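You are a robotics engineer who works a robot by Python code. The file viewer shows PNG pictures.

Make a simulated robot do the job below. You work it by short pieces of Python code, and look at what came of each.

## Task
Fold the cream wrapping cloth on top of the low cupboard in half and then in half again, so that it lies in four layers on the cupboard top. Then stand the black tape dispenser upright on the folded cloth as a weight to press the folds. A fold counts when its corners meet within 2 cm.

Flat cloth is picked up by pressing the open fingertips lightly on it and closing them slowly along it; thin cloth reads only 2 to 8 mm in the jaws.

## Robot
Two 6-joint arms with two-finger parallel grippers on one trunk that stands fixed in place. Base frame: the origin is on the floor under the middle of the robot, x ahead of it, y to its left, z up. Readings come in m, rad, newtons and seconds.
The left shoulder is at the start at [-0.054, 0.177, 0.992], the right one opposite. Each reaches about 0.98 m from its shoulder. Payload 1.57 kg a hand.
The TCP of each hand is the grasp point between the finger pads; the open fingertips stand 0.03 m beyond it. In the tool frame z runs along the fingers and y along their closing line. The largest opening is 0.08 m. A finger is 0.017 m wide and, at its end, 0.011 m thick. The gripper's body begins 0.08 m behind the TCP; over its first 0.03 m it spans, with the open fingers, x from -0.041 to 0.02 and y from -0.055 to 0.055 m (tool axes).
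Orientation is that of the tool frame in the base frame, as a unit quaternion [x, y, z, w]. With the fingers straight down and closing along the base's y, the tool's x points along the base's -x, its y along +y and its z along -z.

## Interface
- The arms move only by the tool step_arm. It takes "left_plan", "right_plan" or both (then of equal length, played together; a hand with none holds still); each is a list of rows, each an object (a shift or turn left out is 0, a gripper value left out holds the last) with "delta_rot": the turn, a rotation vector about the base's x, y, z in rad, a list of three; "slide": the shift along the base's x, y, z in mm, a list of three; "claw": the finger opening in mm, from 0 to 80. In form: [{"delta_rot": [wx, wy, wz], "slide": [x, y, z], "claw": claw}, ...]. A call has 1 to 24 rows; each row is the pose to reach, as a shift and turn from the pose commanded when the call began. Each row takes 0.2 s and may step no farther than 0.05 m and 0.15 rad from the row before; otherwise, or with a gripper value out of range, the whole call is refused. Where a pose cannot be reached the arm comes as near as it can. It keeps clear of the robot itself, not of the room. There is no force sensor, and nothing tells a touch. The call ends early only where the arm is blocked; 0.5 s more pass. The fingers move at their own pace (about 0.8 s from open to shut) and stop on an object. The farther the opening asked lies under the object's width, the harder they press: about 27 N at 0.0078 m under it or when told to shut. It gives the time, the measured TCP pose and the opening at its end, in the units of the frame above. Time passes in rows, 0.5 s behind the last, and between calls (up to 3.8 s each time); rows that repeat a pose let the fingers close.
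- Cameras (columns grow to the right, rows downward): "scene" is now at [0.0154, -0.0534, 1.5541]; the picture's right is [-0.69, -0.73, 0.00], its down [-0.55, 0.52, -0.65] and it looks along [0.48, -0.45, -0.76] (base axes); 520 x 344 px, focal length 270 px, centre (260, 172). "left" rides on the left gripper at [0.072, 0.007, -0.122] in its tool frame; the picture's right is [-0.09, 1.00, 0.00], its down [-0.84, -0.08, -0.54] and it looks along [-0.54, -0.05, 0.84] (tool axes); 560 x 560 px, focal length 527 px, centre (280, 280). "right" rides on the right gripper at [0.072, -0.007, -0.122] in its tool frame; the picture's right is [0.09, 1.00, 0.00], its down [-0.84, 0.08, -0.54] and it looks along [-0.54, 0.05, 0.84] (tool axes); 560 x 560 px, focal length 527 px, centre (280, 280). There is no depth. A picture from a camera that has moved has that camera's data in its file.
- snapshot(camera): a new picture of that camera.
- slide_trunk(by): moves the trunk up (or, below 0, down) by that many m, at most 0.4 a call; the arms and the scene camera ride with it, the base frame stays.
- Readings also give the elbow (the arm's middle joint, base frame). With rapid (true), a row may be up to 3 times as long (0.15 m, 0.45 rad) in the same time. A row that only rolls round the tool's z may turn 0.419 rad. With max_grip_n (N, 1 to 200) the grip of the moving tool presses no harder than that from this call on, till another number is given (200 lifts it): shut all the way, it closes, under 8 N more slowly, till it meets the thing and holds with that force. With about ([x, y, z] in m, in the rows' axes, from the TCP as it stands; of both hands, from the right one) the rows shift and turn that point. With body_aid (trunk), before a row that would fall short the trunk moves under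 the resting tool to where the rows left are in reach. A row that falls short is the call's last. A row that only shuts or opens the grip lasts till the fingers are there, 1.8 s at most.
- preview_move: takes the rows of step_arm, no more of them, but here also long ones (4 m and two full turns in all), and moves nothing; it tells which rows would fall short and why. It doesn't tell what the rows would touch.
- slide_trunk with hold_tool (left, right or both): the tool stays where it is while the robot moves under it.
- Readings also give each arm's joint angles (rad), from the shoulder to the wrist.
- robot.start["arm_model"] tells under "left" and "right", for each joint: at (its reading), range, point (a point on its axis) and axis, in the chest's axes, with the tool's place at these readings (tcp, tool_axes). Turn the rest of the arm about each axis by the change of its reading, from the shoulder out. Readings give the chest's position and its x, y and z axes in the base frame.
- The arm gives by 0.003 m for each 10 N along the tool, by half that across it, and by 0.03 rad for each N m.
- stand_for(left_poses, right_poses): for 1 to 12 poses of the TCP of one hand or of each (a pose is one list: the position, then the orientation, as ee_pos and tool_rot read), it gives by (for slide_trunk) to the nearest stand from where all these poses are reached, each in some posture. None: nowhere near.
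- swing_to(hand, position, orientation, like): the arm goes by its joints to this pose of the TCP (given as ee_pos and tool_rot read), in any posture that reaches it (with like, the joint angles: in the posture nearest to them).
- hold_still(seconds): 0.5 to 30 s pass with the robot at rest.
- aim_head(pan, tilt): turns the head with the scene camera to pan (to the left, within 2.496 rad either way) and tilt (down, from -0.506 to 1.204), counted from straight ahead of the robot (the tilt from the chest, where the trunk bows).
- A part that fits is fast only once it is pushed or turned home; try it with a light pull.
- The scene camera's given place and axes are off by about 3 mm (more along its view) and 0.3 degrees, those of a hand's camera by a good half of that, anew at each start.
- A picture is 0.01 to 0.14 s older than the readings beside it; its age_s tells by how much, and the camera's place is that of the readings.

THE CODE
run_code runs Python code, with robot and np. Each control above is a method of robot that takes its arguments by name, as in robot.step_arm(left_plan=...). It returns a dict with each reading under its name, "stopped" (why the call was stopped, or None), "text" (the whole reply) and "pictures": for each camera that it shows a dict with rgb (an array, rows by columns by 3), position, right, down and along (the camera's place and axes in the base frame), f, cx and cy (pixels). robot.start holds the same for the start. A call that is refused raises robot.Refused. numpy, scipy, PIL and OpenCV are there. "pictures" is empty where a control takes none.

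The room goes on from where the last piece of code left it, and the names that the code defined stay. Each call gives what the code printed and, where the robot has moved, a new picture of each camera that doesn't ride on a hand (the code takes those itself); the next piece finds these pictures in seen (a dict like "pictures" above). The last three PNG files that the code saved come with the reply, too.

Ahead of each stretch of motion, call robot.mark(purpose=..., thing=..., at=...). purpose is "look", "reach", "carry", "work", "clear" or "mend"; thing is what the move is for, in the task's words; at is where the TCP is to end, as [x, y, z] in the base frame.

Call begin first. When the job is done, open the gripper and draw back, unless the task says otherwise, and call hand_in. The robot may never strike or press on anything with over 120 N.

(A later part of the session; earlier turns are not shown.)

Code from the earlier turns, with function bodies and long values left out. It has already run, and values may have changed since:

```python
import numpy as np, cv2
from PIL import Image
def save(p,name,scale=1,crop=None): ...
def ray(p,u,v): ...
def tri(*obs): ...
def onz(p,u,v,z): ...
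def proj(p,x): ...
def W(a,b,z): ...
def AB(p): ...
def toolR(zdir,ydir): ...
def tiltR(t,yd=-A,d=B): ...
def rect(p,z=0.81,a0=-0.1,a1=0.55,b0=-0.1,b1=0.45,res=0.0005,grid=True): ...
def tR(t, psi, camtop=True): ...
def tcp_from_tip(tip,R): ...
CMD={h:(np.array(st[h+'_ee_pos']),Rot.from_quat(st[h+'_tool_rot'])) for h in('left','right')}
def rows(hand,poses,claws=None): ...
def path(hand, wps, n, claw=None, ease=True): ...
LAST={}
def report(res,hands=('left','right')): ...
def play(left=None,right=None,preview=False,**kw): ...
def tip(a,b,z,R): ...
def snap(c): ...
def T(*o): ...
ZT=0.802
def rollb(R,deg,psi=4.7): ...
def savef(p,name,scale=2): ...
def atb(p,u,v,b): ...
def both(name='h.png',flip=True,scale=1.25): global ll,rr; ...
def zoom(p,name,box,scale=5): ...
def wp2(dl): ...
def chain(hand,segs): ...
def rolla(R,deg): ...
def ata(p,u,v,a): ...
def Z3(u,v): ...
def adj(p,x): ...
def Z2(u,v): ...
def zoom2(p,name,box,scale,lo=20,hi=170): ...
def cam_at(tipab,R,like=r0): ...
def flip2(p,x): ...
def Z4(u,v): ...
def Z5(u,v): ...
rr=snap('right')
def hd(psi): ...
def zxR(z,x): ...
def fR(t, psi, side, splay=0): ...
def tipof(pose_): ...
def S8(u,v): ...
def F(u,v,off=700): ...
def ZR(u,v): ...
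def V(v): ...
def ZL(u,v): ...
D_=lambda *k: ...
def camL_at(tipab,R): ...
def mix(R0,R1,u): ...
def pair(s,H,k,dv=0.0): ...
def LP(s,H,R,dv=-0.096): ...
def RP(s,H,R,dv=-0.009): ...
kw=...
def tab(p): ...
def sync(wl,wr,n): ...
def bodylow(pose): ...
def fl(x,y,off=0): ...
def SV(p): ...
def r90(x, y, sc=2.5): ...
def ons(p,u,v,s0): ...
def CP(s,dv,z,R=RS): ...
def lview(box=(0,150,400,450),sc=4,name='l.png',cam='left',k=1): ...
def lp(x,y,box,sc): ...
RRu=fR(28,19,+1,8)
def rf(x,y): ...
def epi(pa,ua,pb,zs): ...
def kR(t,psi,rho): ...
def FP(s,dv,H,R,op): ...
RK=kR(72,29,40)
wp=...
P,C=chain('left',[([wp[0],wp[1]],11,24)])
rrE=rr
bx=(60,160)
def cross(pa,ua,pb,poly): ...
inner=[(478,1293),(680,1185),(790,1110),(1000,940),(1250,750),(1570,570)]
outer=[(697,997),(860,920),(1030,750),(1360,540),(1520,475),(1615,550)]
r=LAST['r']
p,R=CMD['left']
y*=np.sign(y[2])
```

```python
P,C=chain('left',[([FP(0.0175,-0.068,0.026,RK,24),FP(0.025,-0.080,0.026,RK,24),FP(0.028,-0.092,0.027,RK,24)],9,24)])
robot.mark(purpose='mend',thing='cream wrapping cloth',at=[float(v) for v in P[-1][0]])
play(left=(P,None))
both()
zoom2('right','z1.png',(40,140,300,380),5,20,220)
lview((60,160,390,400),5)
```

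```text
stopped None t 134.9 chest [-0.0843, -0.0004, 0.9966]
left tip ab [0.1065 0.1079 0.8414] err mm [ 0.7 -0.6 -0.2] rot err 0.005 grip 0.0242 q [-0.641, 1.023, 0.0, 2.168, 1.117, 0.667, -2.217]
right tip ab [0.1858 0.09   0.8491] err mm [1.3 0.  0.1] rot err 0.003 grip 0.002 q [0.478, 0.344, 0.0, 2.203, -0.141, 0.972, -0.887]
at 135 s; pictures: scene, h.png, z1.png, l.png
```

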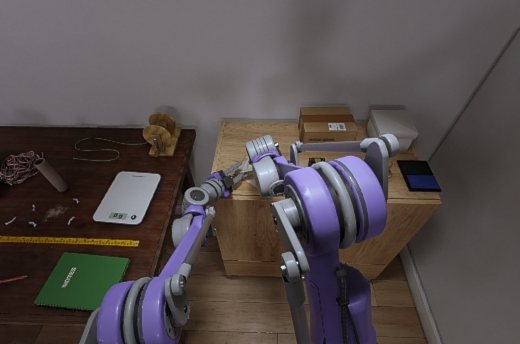

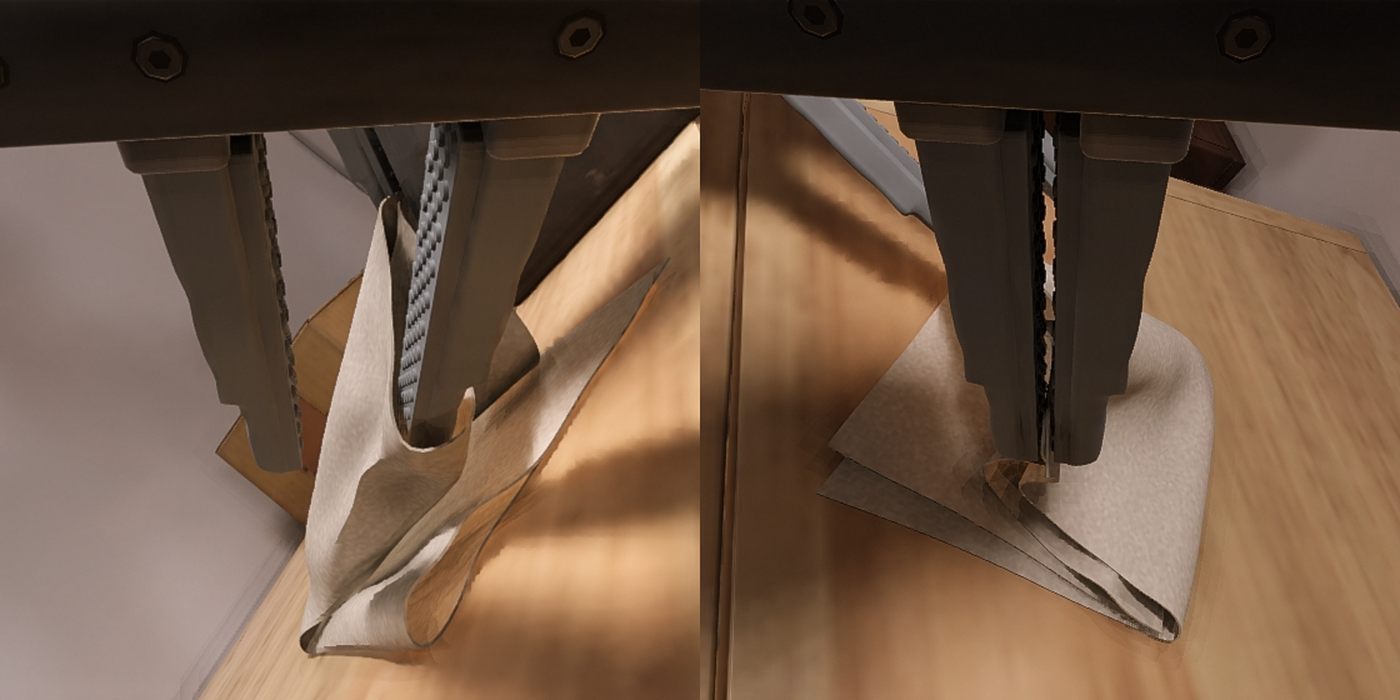

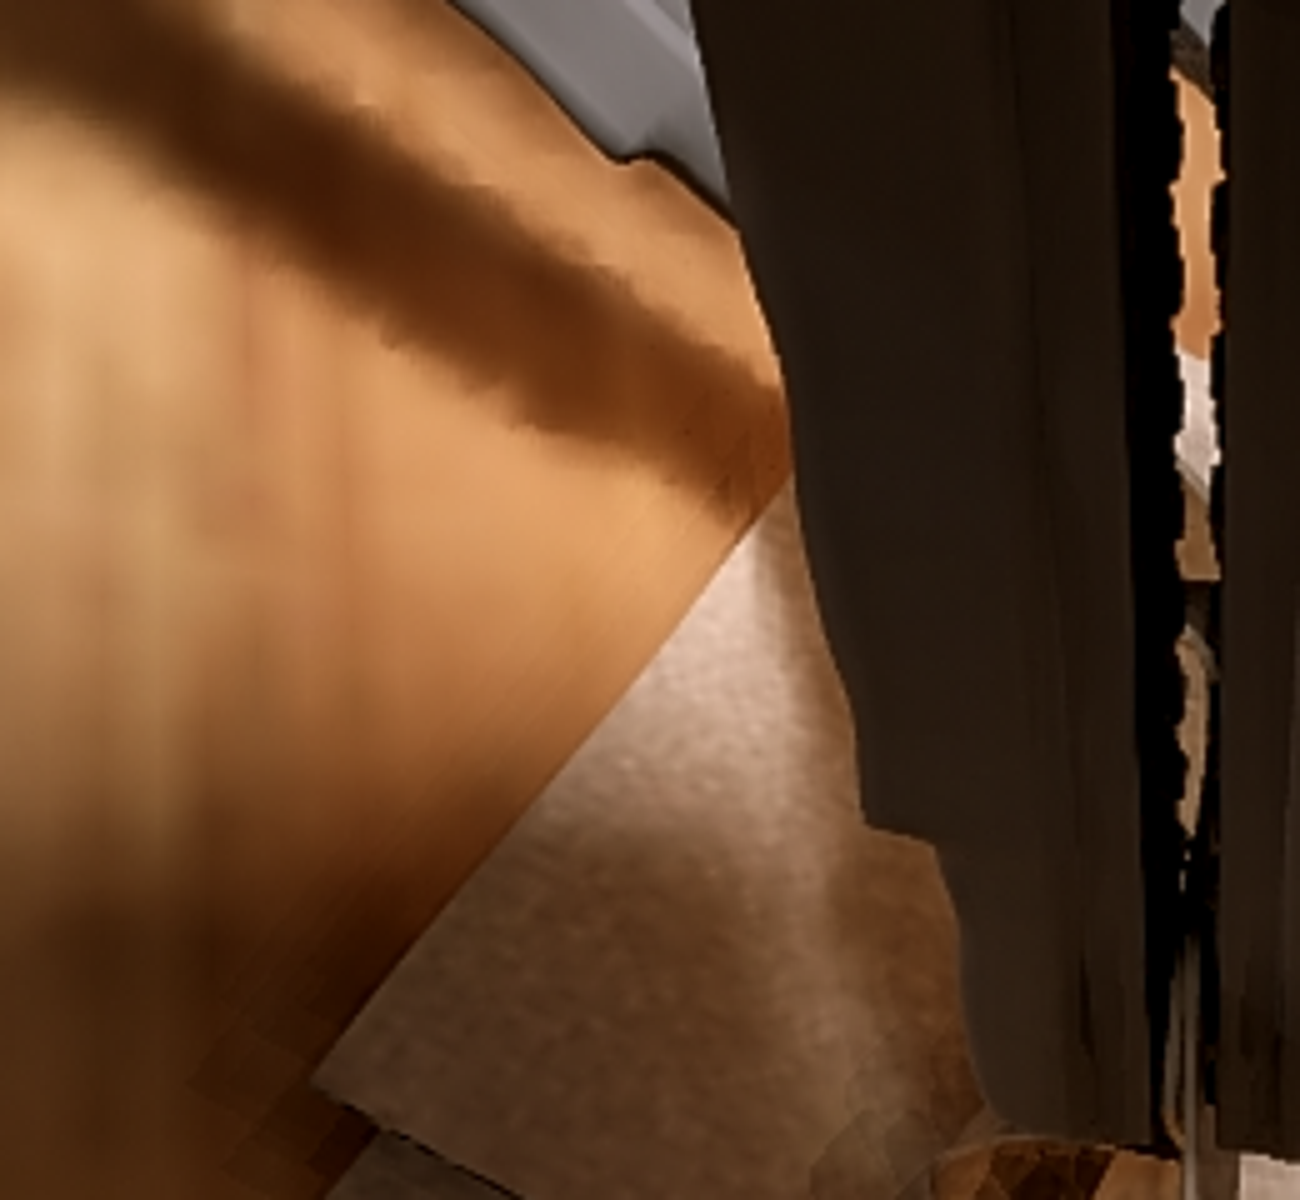

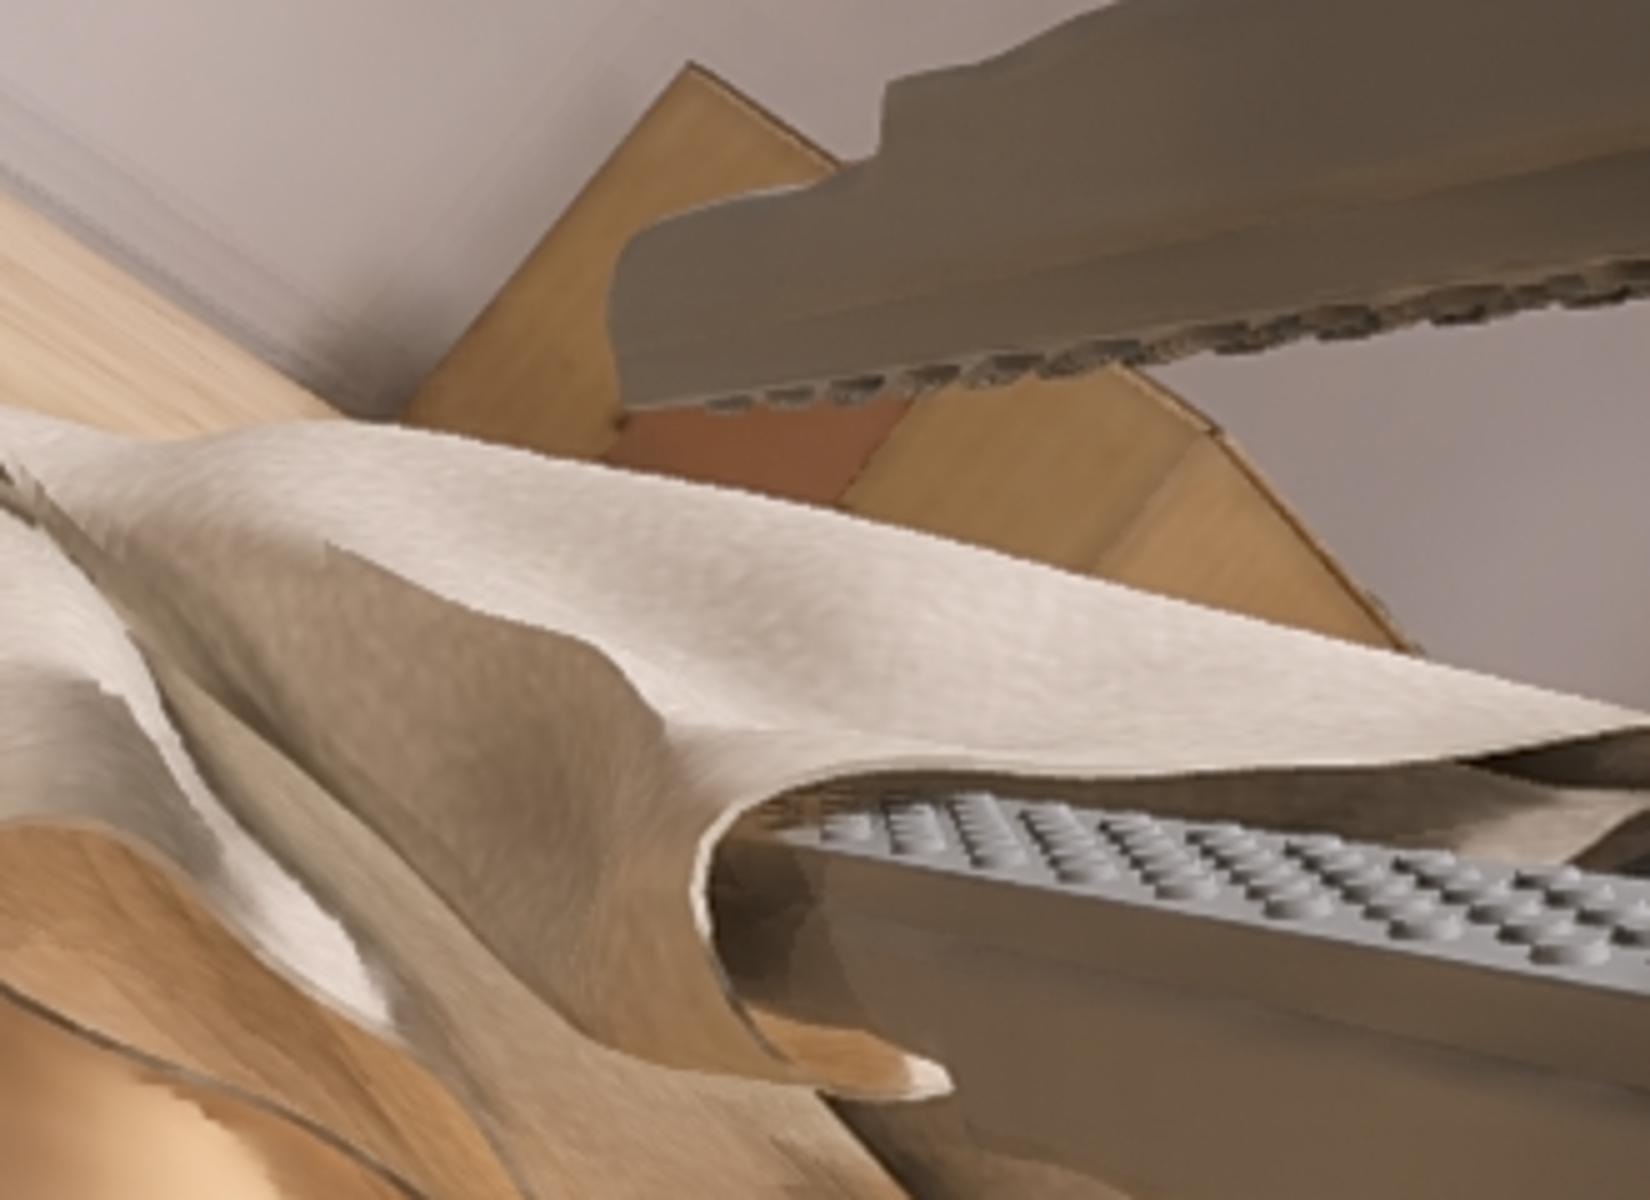

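```python
im=np.hstack([rect(p,**kw) for p in(rrE,rr)]);Image.fromarray(im).resize((int(im.shape[1]*1.4),int(im.shape[0]*1.4)),Image.LANCZOS).save('r.png')
lview((0,180,420,420),4)
sc=snap('scene'); save(sc,'s.png',12,(220,145,280,195))
for z in(0.003,0.008,0.013): print(SV(AB(onz(ll,*fl(305,648),ZT+z))),SV(AB(onz(ll,*fl(420,645),ZT+z))))
```

```text
[ 0.1262 -0.1248  0.003 ] [ 0.023  -0.1372  0.003 ]
[ 0.0996 -0.1318  0.008 ] [ 0.0081 -0.1428  0.008 ]
[ 0.0731 -0.1388  0.013 ] [-0.0068 -0.1484  0.013 ]
at 135 s; pictures: r.png, l.png, s.png
```

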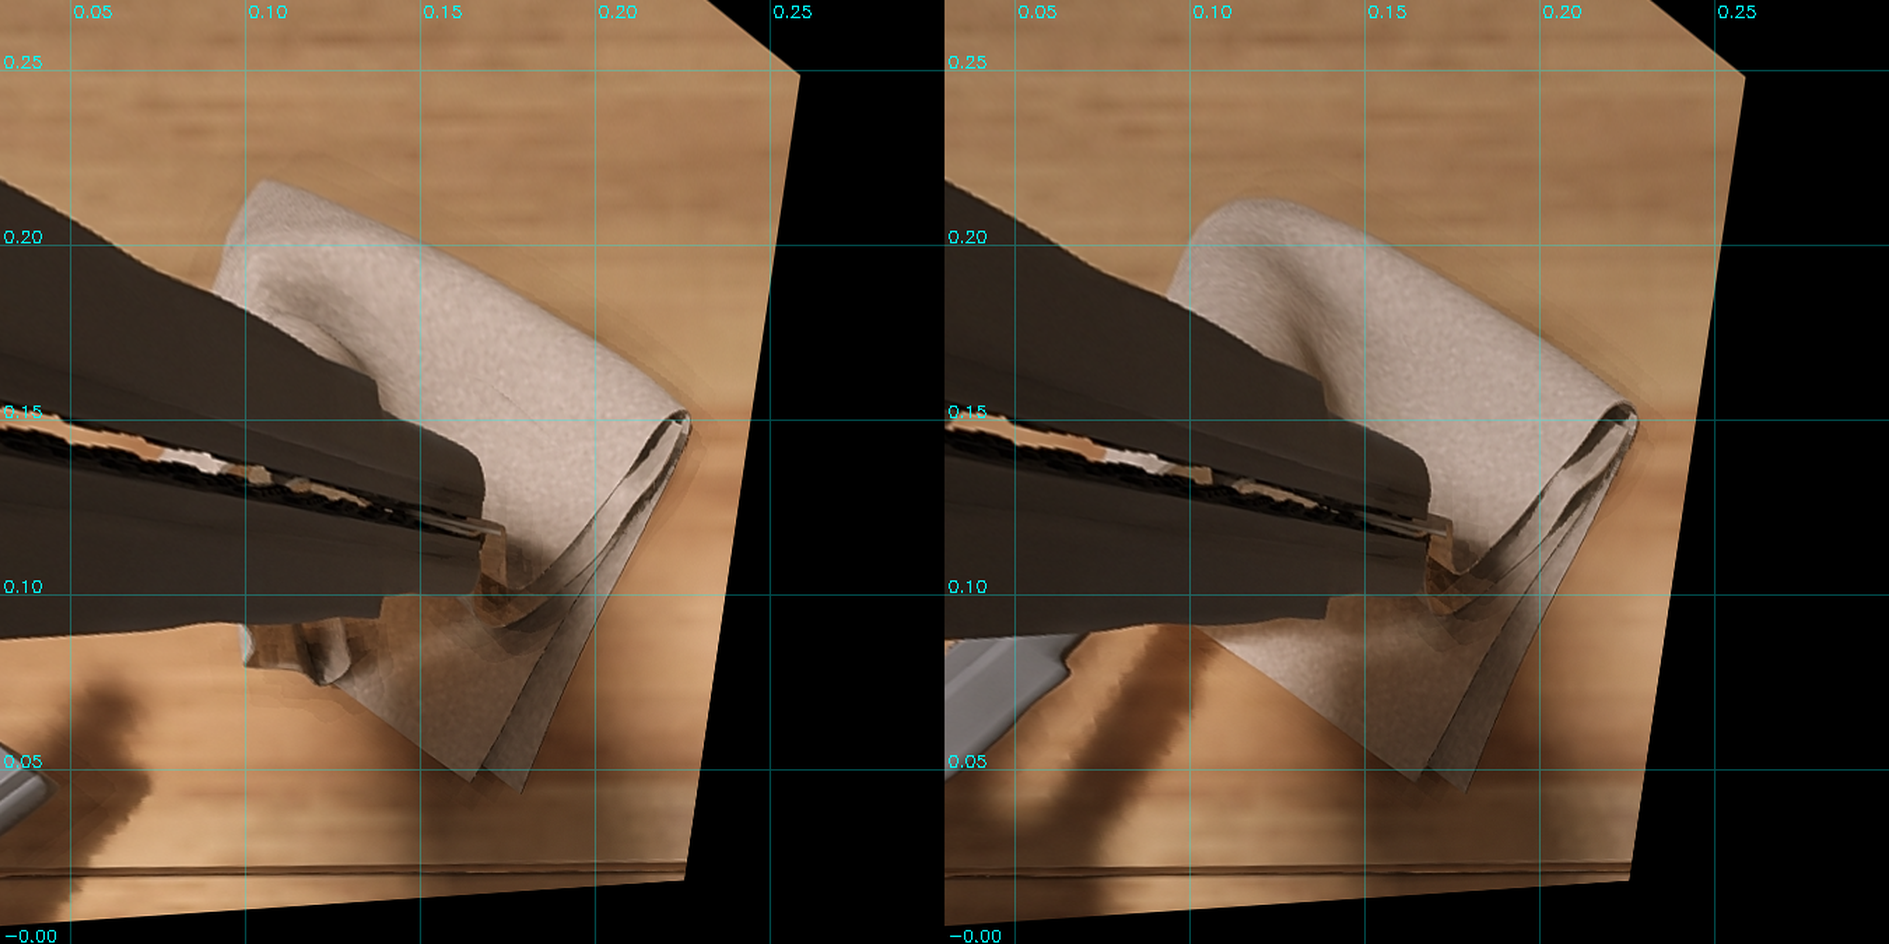

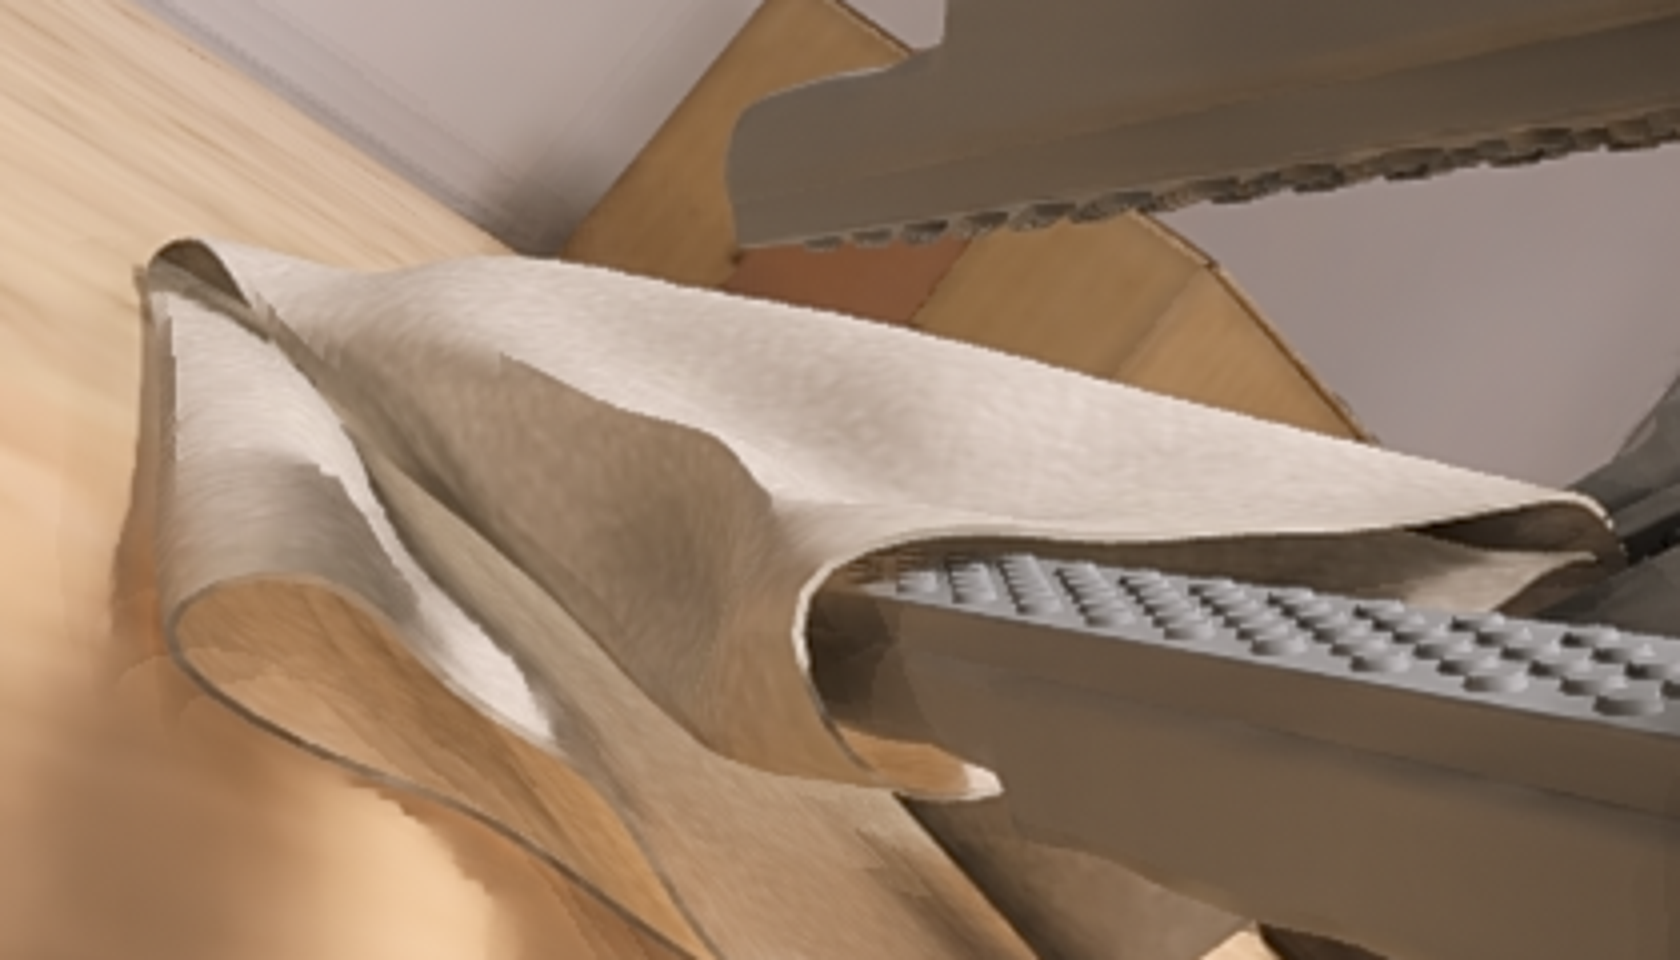

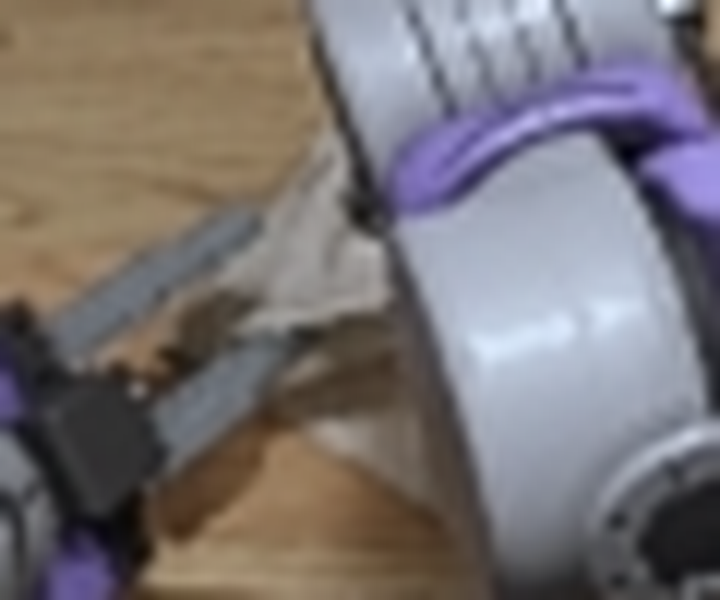

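```python
RK2=kR(73,25,36)
PL,_=chain('left',[([FP(0.027,-0.081,0.023,RK2,24)],5,24),([FP(0.037,-0.082,0.022,RK2,24)],4,24)])
PR,_=chain('right',[([RP(0.040,0.040,RRu,-0.029)],5,0),([RP(0.040,0.040,RRu,-0.029)],4,0)])
play((PL,None),(PR,None),preview=True)
robot.mark(purpose='mend',thing='cream wrapping cloth',at=[float(v) for v in PL[-1][0]])
play((PL,None),(PR,None))
both()
lview((0,180,420,420),4)
sc=snap('scene'); save(sc,'s.png',12,(220,145,280,195))
```

```text
every row is in reach
stopped None t 137.1 chest [-0.0843, -0.0004, 0.9965]
left tip ab [0.1182 0.1139 0.8371] err mm [-0.2  1.1 -0.4] rot err 0.002 grip 0.0242 q [-0.679, 1.025, 0.0, 2.204, 1.093, 0.565, -2.238]
right tip ab [0.1772 0.0887 0.8411] err mm [ 0.  -1.6 -0.9] rot err 0.003 grip 0.002 q [0.463, 0.363, 0.0, 2.22, -0.152, 0.976, -0.867]
at 137 s; pictures: scene, h.png, l.png, s.png
```

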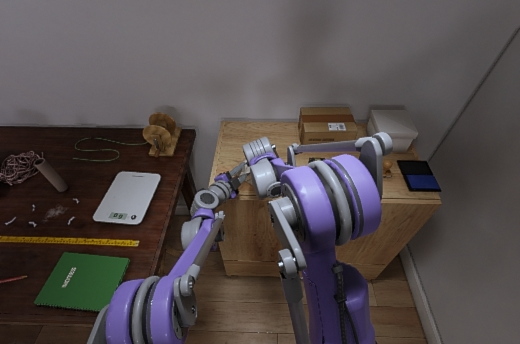

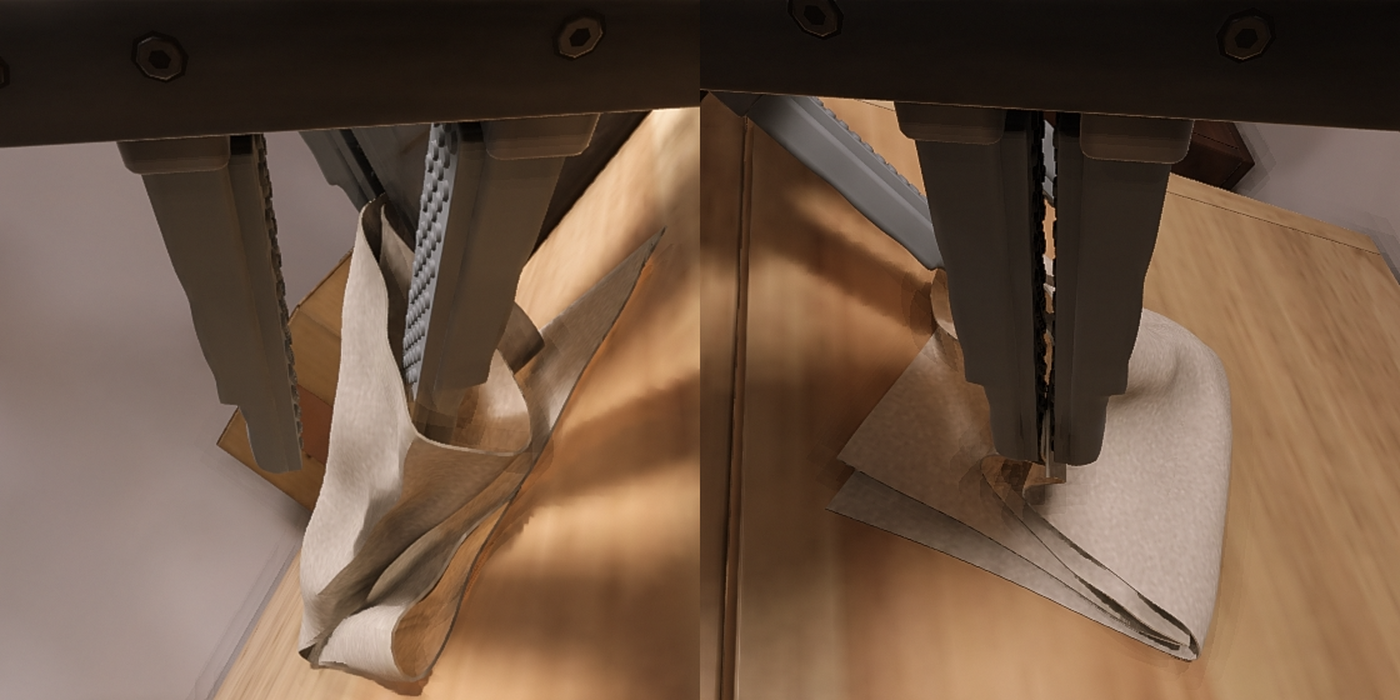

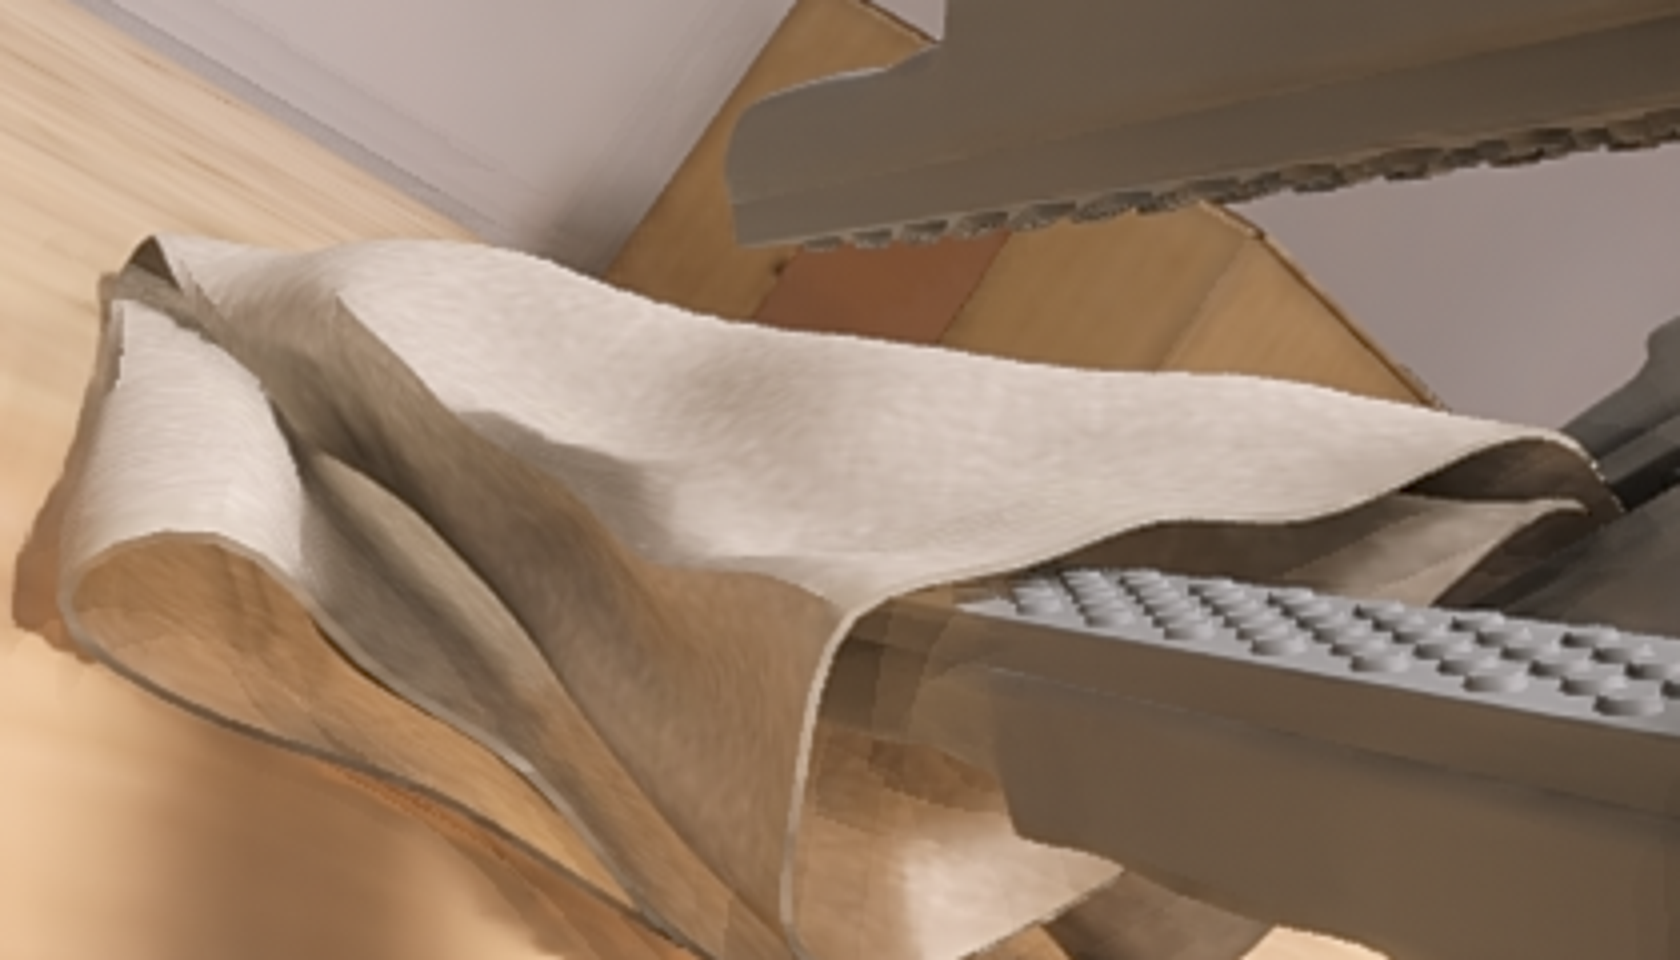

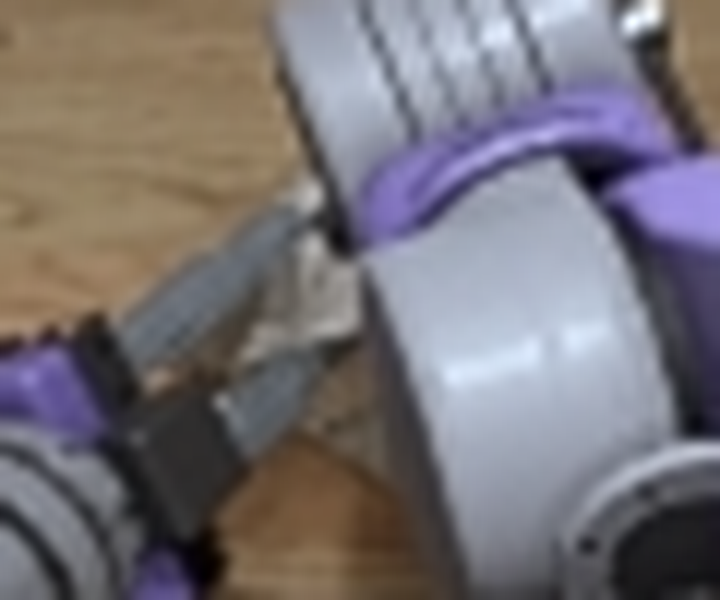

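```python
PL,_=chain('left',[([FP(0.0375,-0.081,0.0175,RK2,24),FP(0.048,-0.082,0.0175,RK2,24),FP(0.048,-0.087,0.023,RK2,24)],8,24)])
print([round(bodylow(p),3) for p in PL])
play((PL,None),preview=True)
robot.mark(purpose='mend',thing='cream wrapping cloth',at=[float(v) for v in PL[-1][0]])
play((PL,None))
both()
lview((0,180,420,460),4)
```

```text
[np.float64(0.011), np.float64(0.009), np.float64(0.009), np.float64(0.009), np.float64(0.009), np.float64(0.01), np.float64(0.013), np.float64(0.015)]
every row is in reach
stopped None t 138.9 chest [-0.0843, -0.0004, 0.9966]
left tip ab [0.1179 0.1253 0.8386] err mm [0.6 0.6 0.2] rot err 0.004 grip 0.0242 q [-0.679, 1.051, 0.0, 2.166, 1.091, 0.565, -2.238]
right tip ab [0.1772 0.0887 0.8412] err mm [ 0.  -1.6 -0.8] rot err 0.003 grip 0.002 q [0.463, 0.363, 0.0, 2.22, -0.152, 0.976, -0.867]
at 139 s; pictures: scene, h.png, l.png
```

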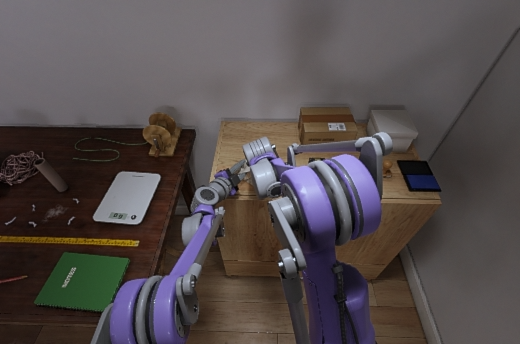

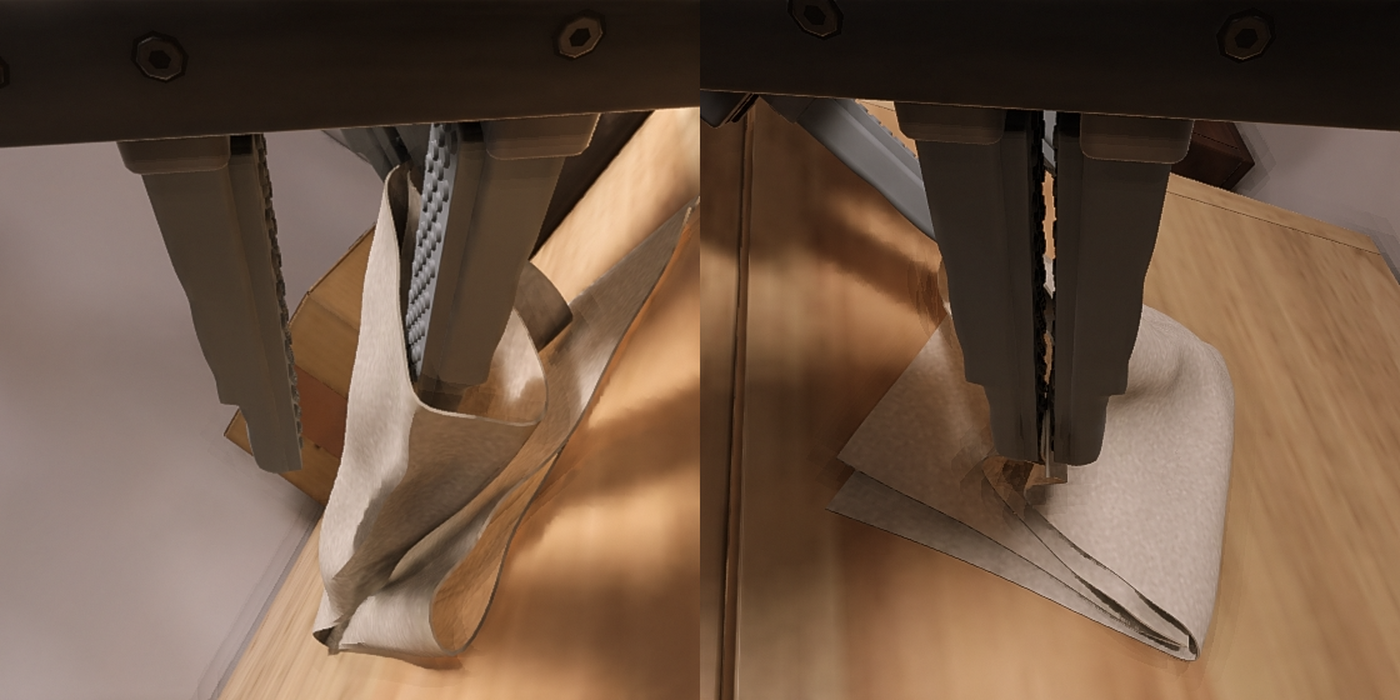

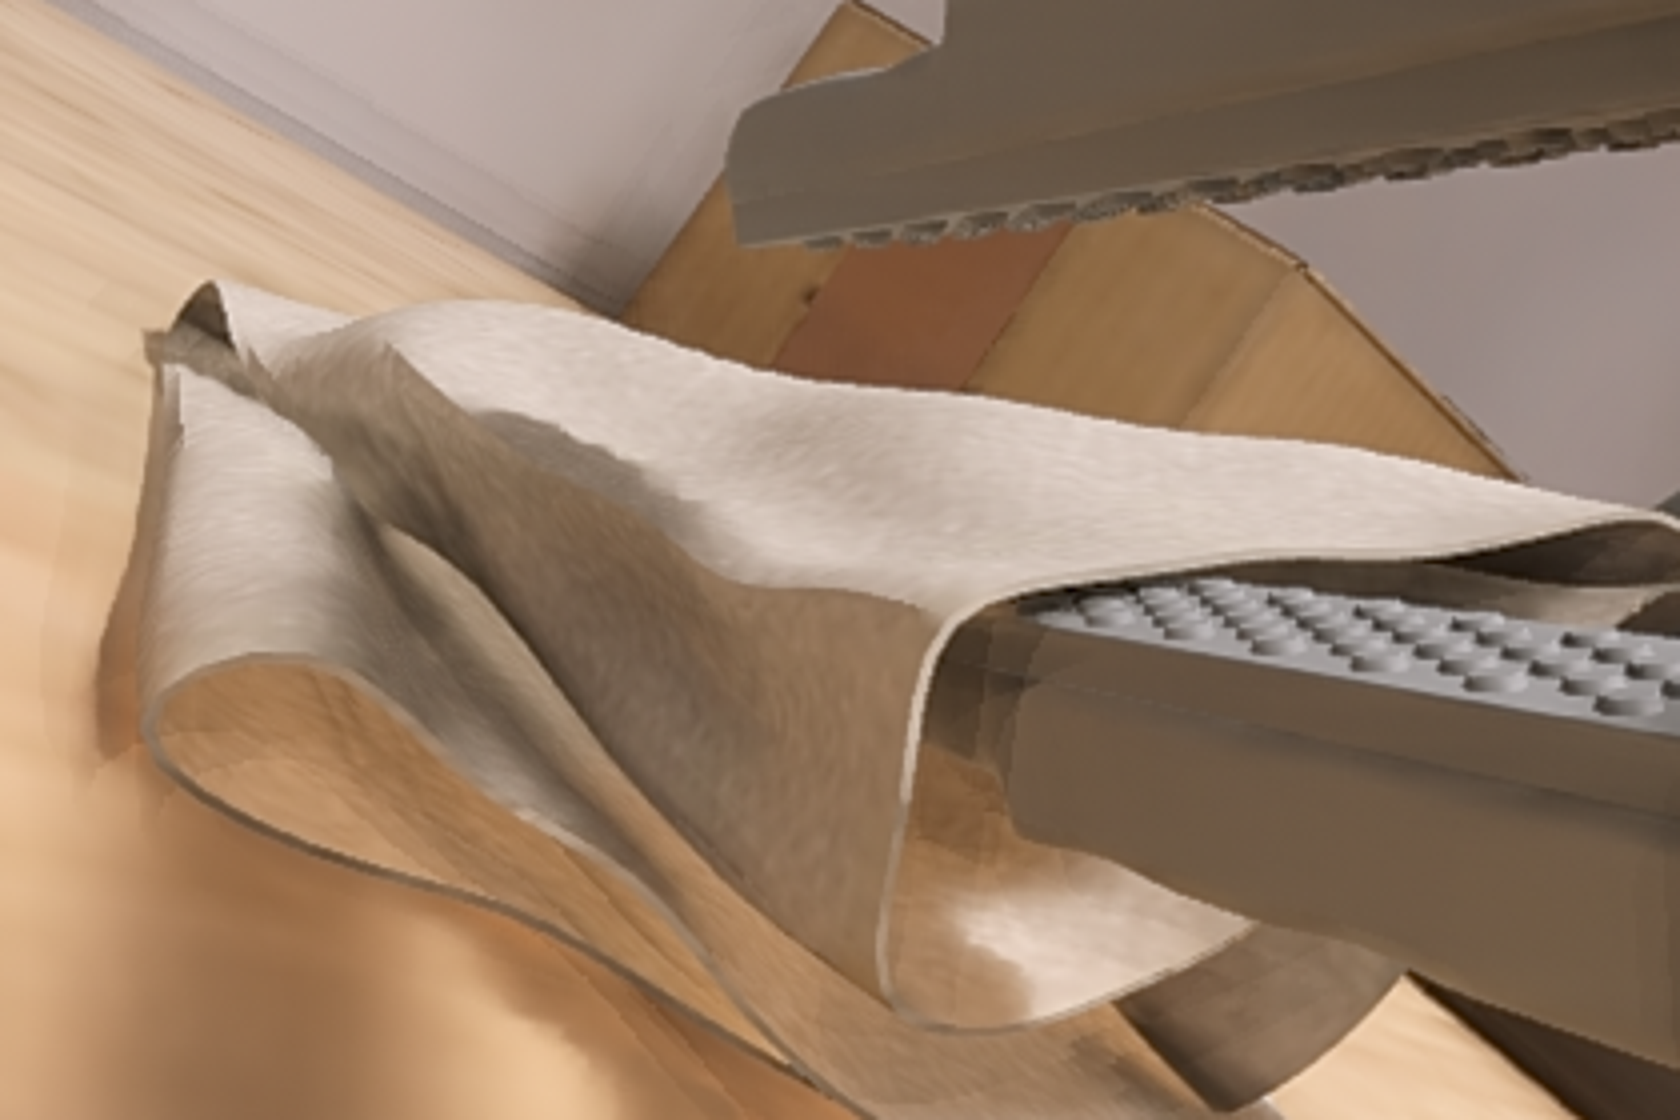

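```python
RK3=kR(73,25,22)
PL,_=chain('left',[([FP(0.047,-0.099,0.025,RK3,20)],6,20)])
PR,_=chain('right',[([RP(0.040,0.036,RRu,-0.019)],6,0)])
play((PL,_ and [20]*6),(PR,None),preview=True)
robot.mark(purpose='mend',thing='cream wrapping cloth',at=[float(v) for v in PL[-1][0]])
play((PL,[24,23,22,21,20,20]),(PR,None))
both()
lview((0,160,460,440),4)
sc=snap('scene'); save(sc,'s.png',12,(220,145,280,195))
```

```text
every row is in reach
stopped None t 141.0 chest [-0.0843, -0.0004, 0.9966]
left tip ab [0.1114 0.1267 0.8399] err mm [ 1.7  0.8 -0.8] rot err 0.008 grip 0.0203 q [-0.668, 1.051, 0.0, 2.157, 1.103, 0.572, -2.489]
right tip ab [0.1857 0.0864 0.8387] err mm [-0.9 -0.7  0.7] rot err 0.003 grip 0.002 q [0.478, 0.361, 0.0, 2.243, -0.141, 0.974, -0.885]
at 141 s; pictures: scene, h.png, l.png, s.png
```

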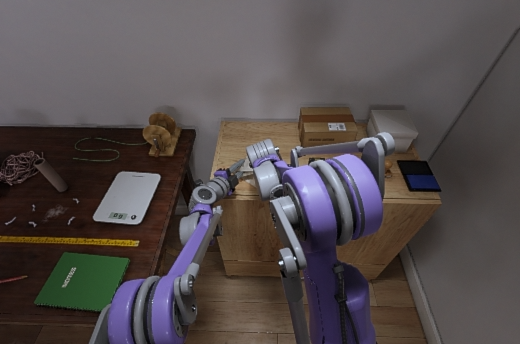

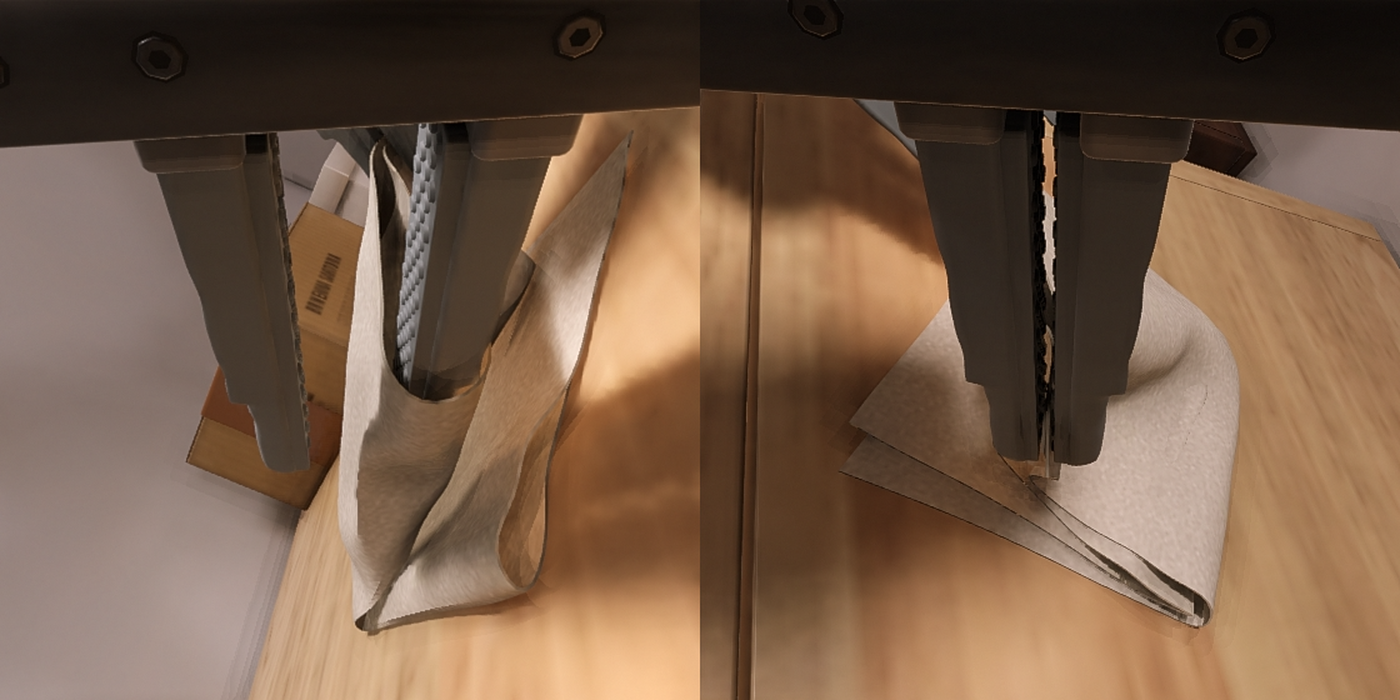

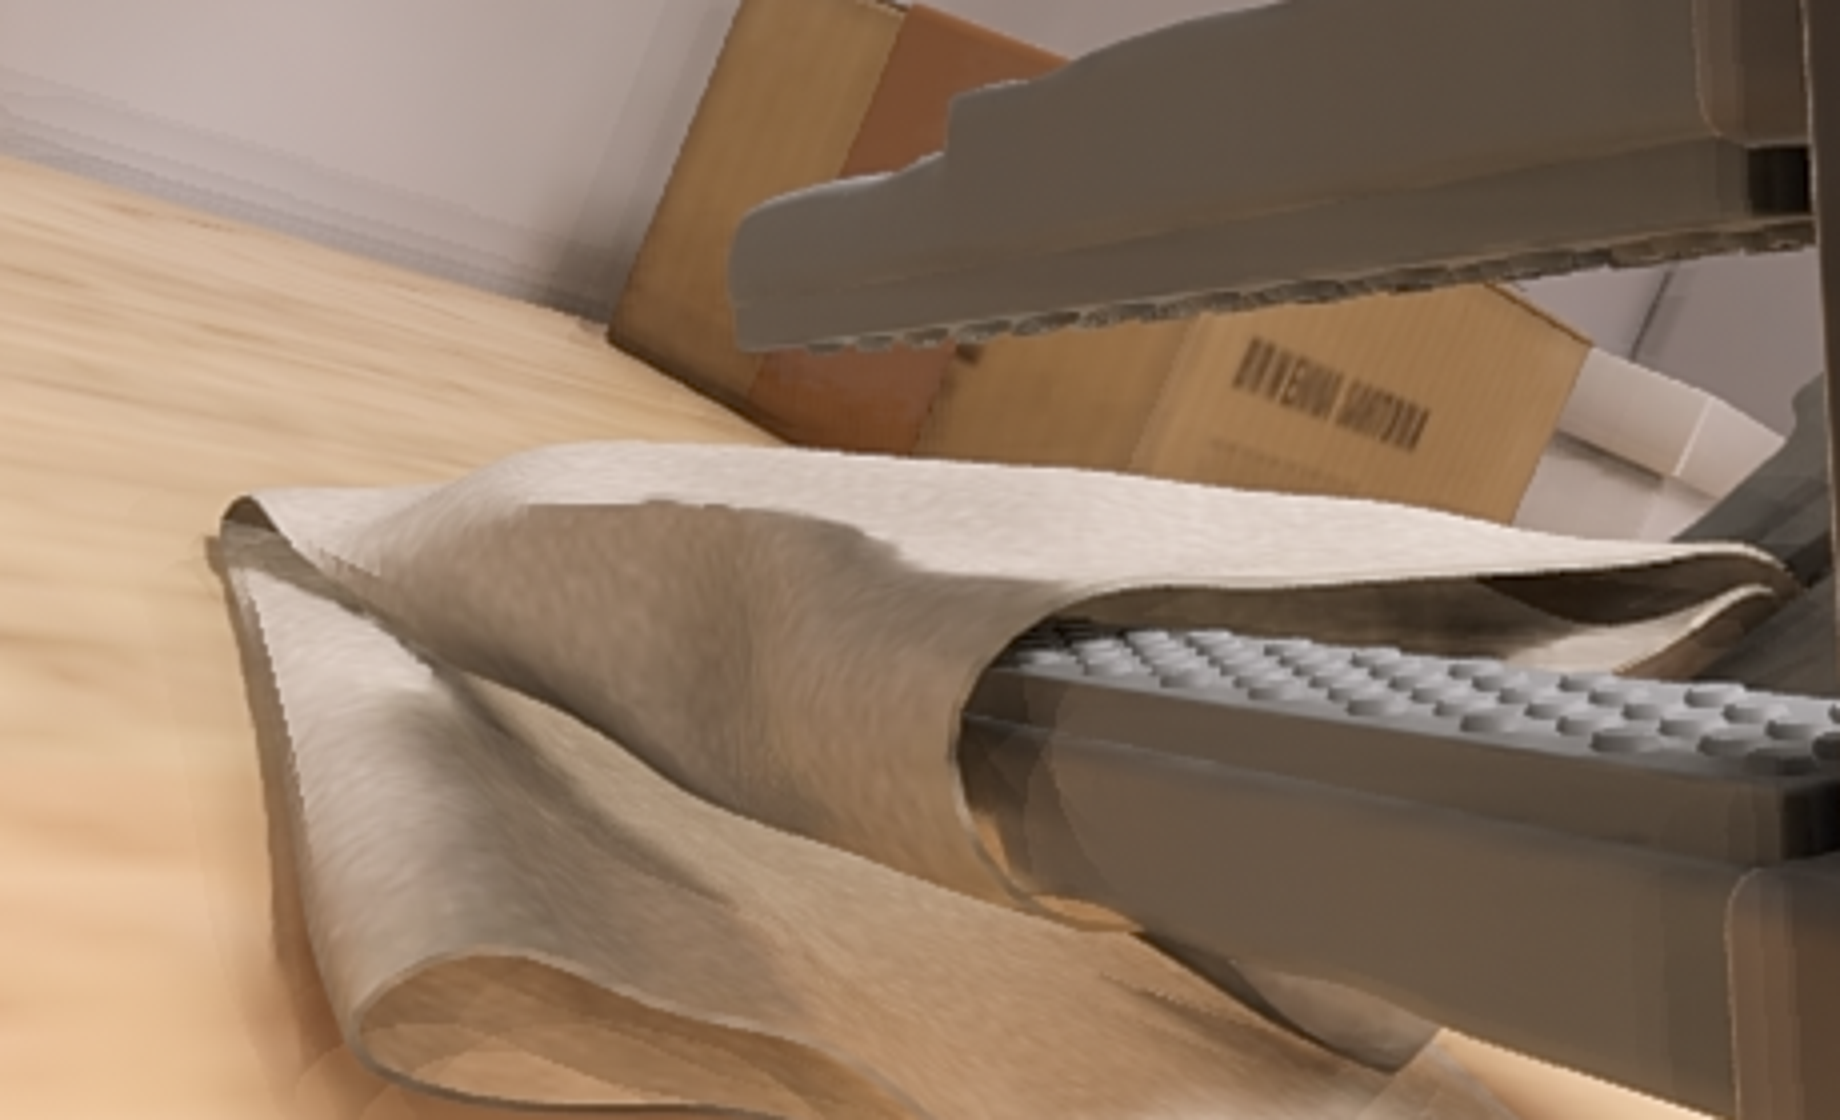

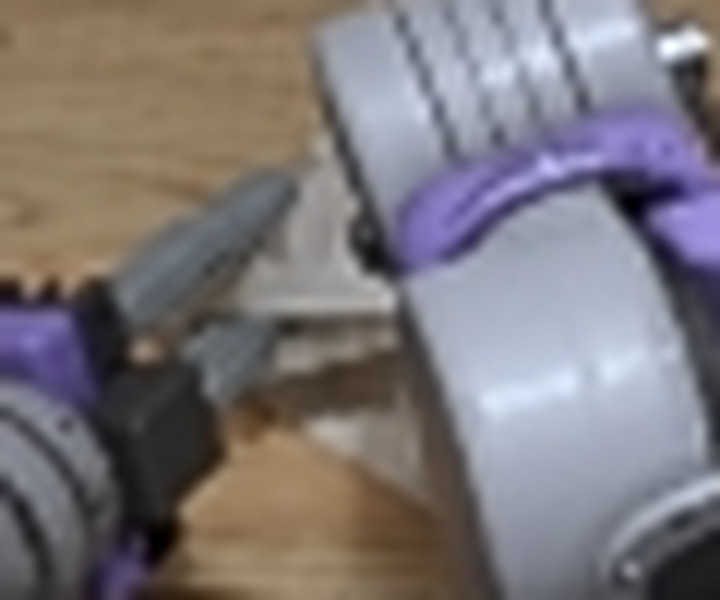

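```python
PL,CL=chain('left',[([FP(0.047,-0.099,0.026,RK3,0)],4,0)])
PL+=PL[-1:];CL+=[0]
robot.mark(purpose='mend',thing='cream wrapping cloth',at=[float(v) for v in PL[-1][0]])
play((PL,CL))
both()
lview((0,160,460,440),4)
M2=np.array([0.1716,0.0449]);NM=np.array([0.069,0.111]);e_=(NM-M2)/np.linalg.norm(NM-M2);u2=np.array([np.sin(np.radians(25)),np.cos(np.radians(25))])
def Q(s,l,H,R): q=M2+s*u2+l*e_;return tip(*q,ZT+H,R)
def QI(p): 
    x=np.linalg.solve(np.array([u2,e_]).T,np.array(p)[:2]-M2);return np.round([x[0],x[1],p[2]-ZT],4)
def edge(pose,d): return np.array(AB(tipof(pose)-d*pose[1].apply([0,0,1])))
print(QI(tab(CMD['left'])),QI(tab(CMD['right'])),np.linalg.norm(edge(CMD['left'],0.02)-edge(CMD['right'],0.0255)))
```

```text
stopped None t 142.3 chest [-0.0843, -0.0004, 0.9966]
left tip ab [0.1138 0.1217 0.8333] err mm [ 1.9 -0.2  0.5] rot err 0.009 grip 0.0019 q [-0.672, 1.054, 0.0, 2.185, 1.098, 0.569, -2.484]
right tip ab [0.1851 0.0863 0.8383] err mm [-1.5 -0.7  0.3] rot err 0.001 grip 0.0021 q [0.476, 0.363, 0.0, 2.243, -0.141, 0.974, -0.885]
[0.0327 0.0874 0.0309] [0.0439 0.0043 0.036 ] 0.09008075902075365
at 142 s; pictures: scene, h.png, l.png
```

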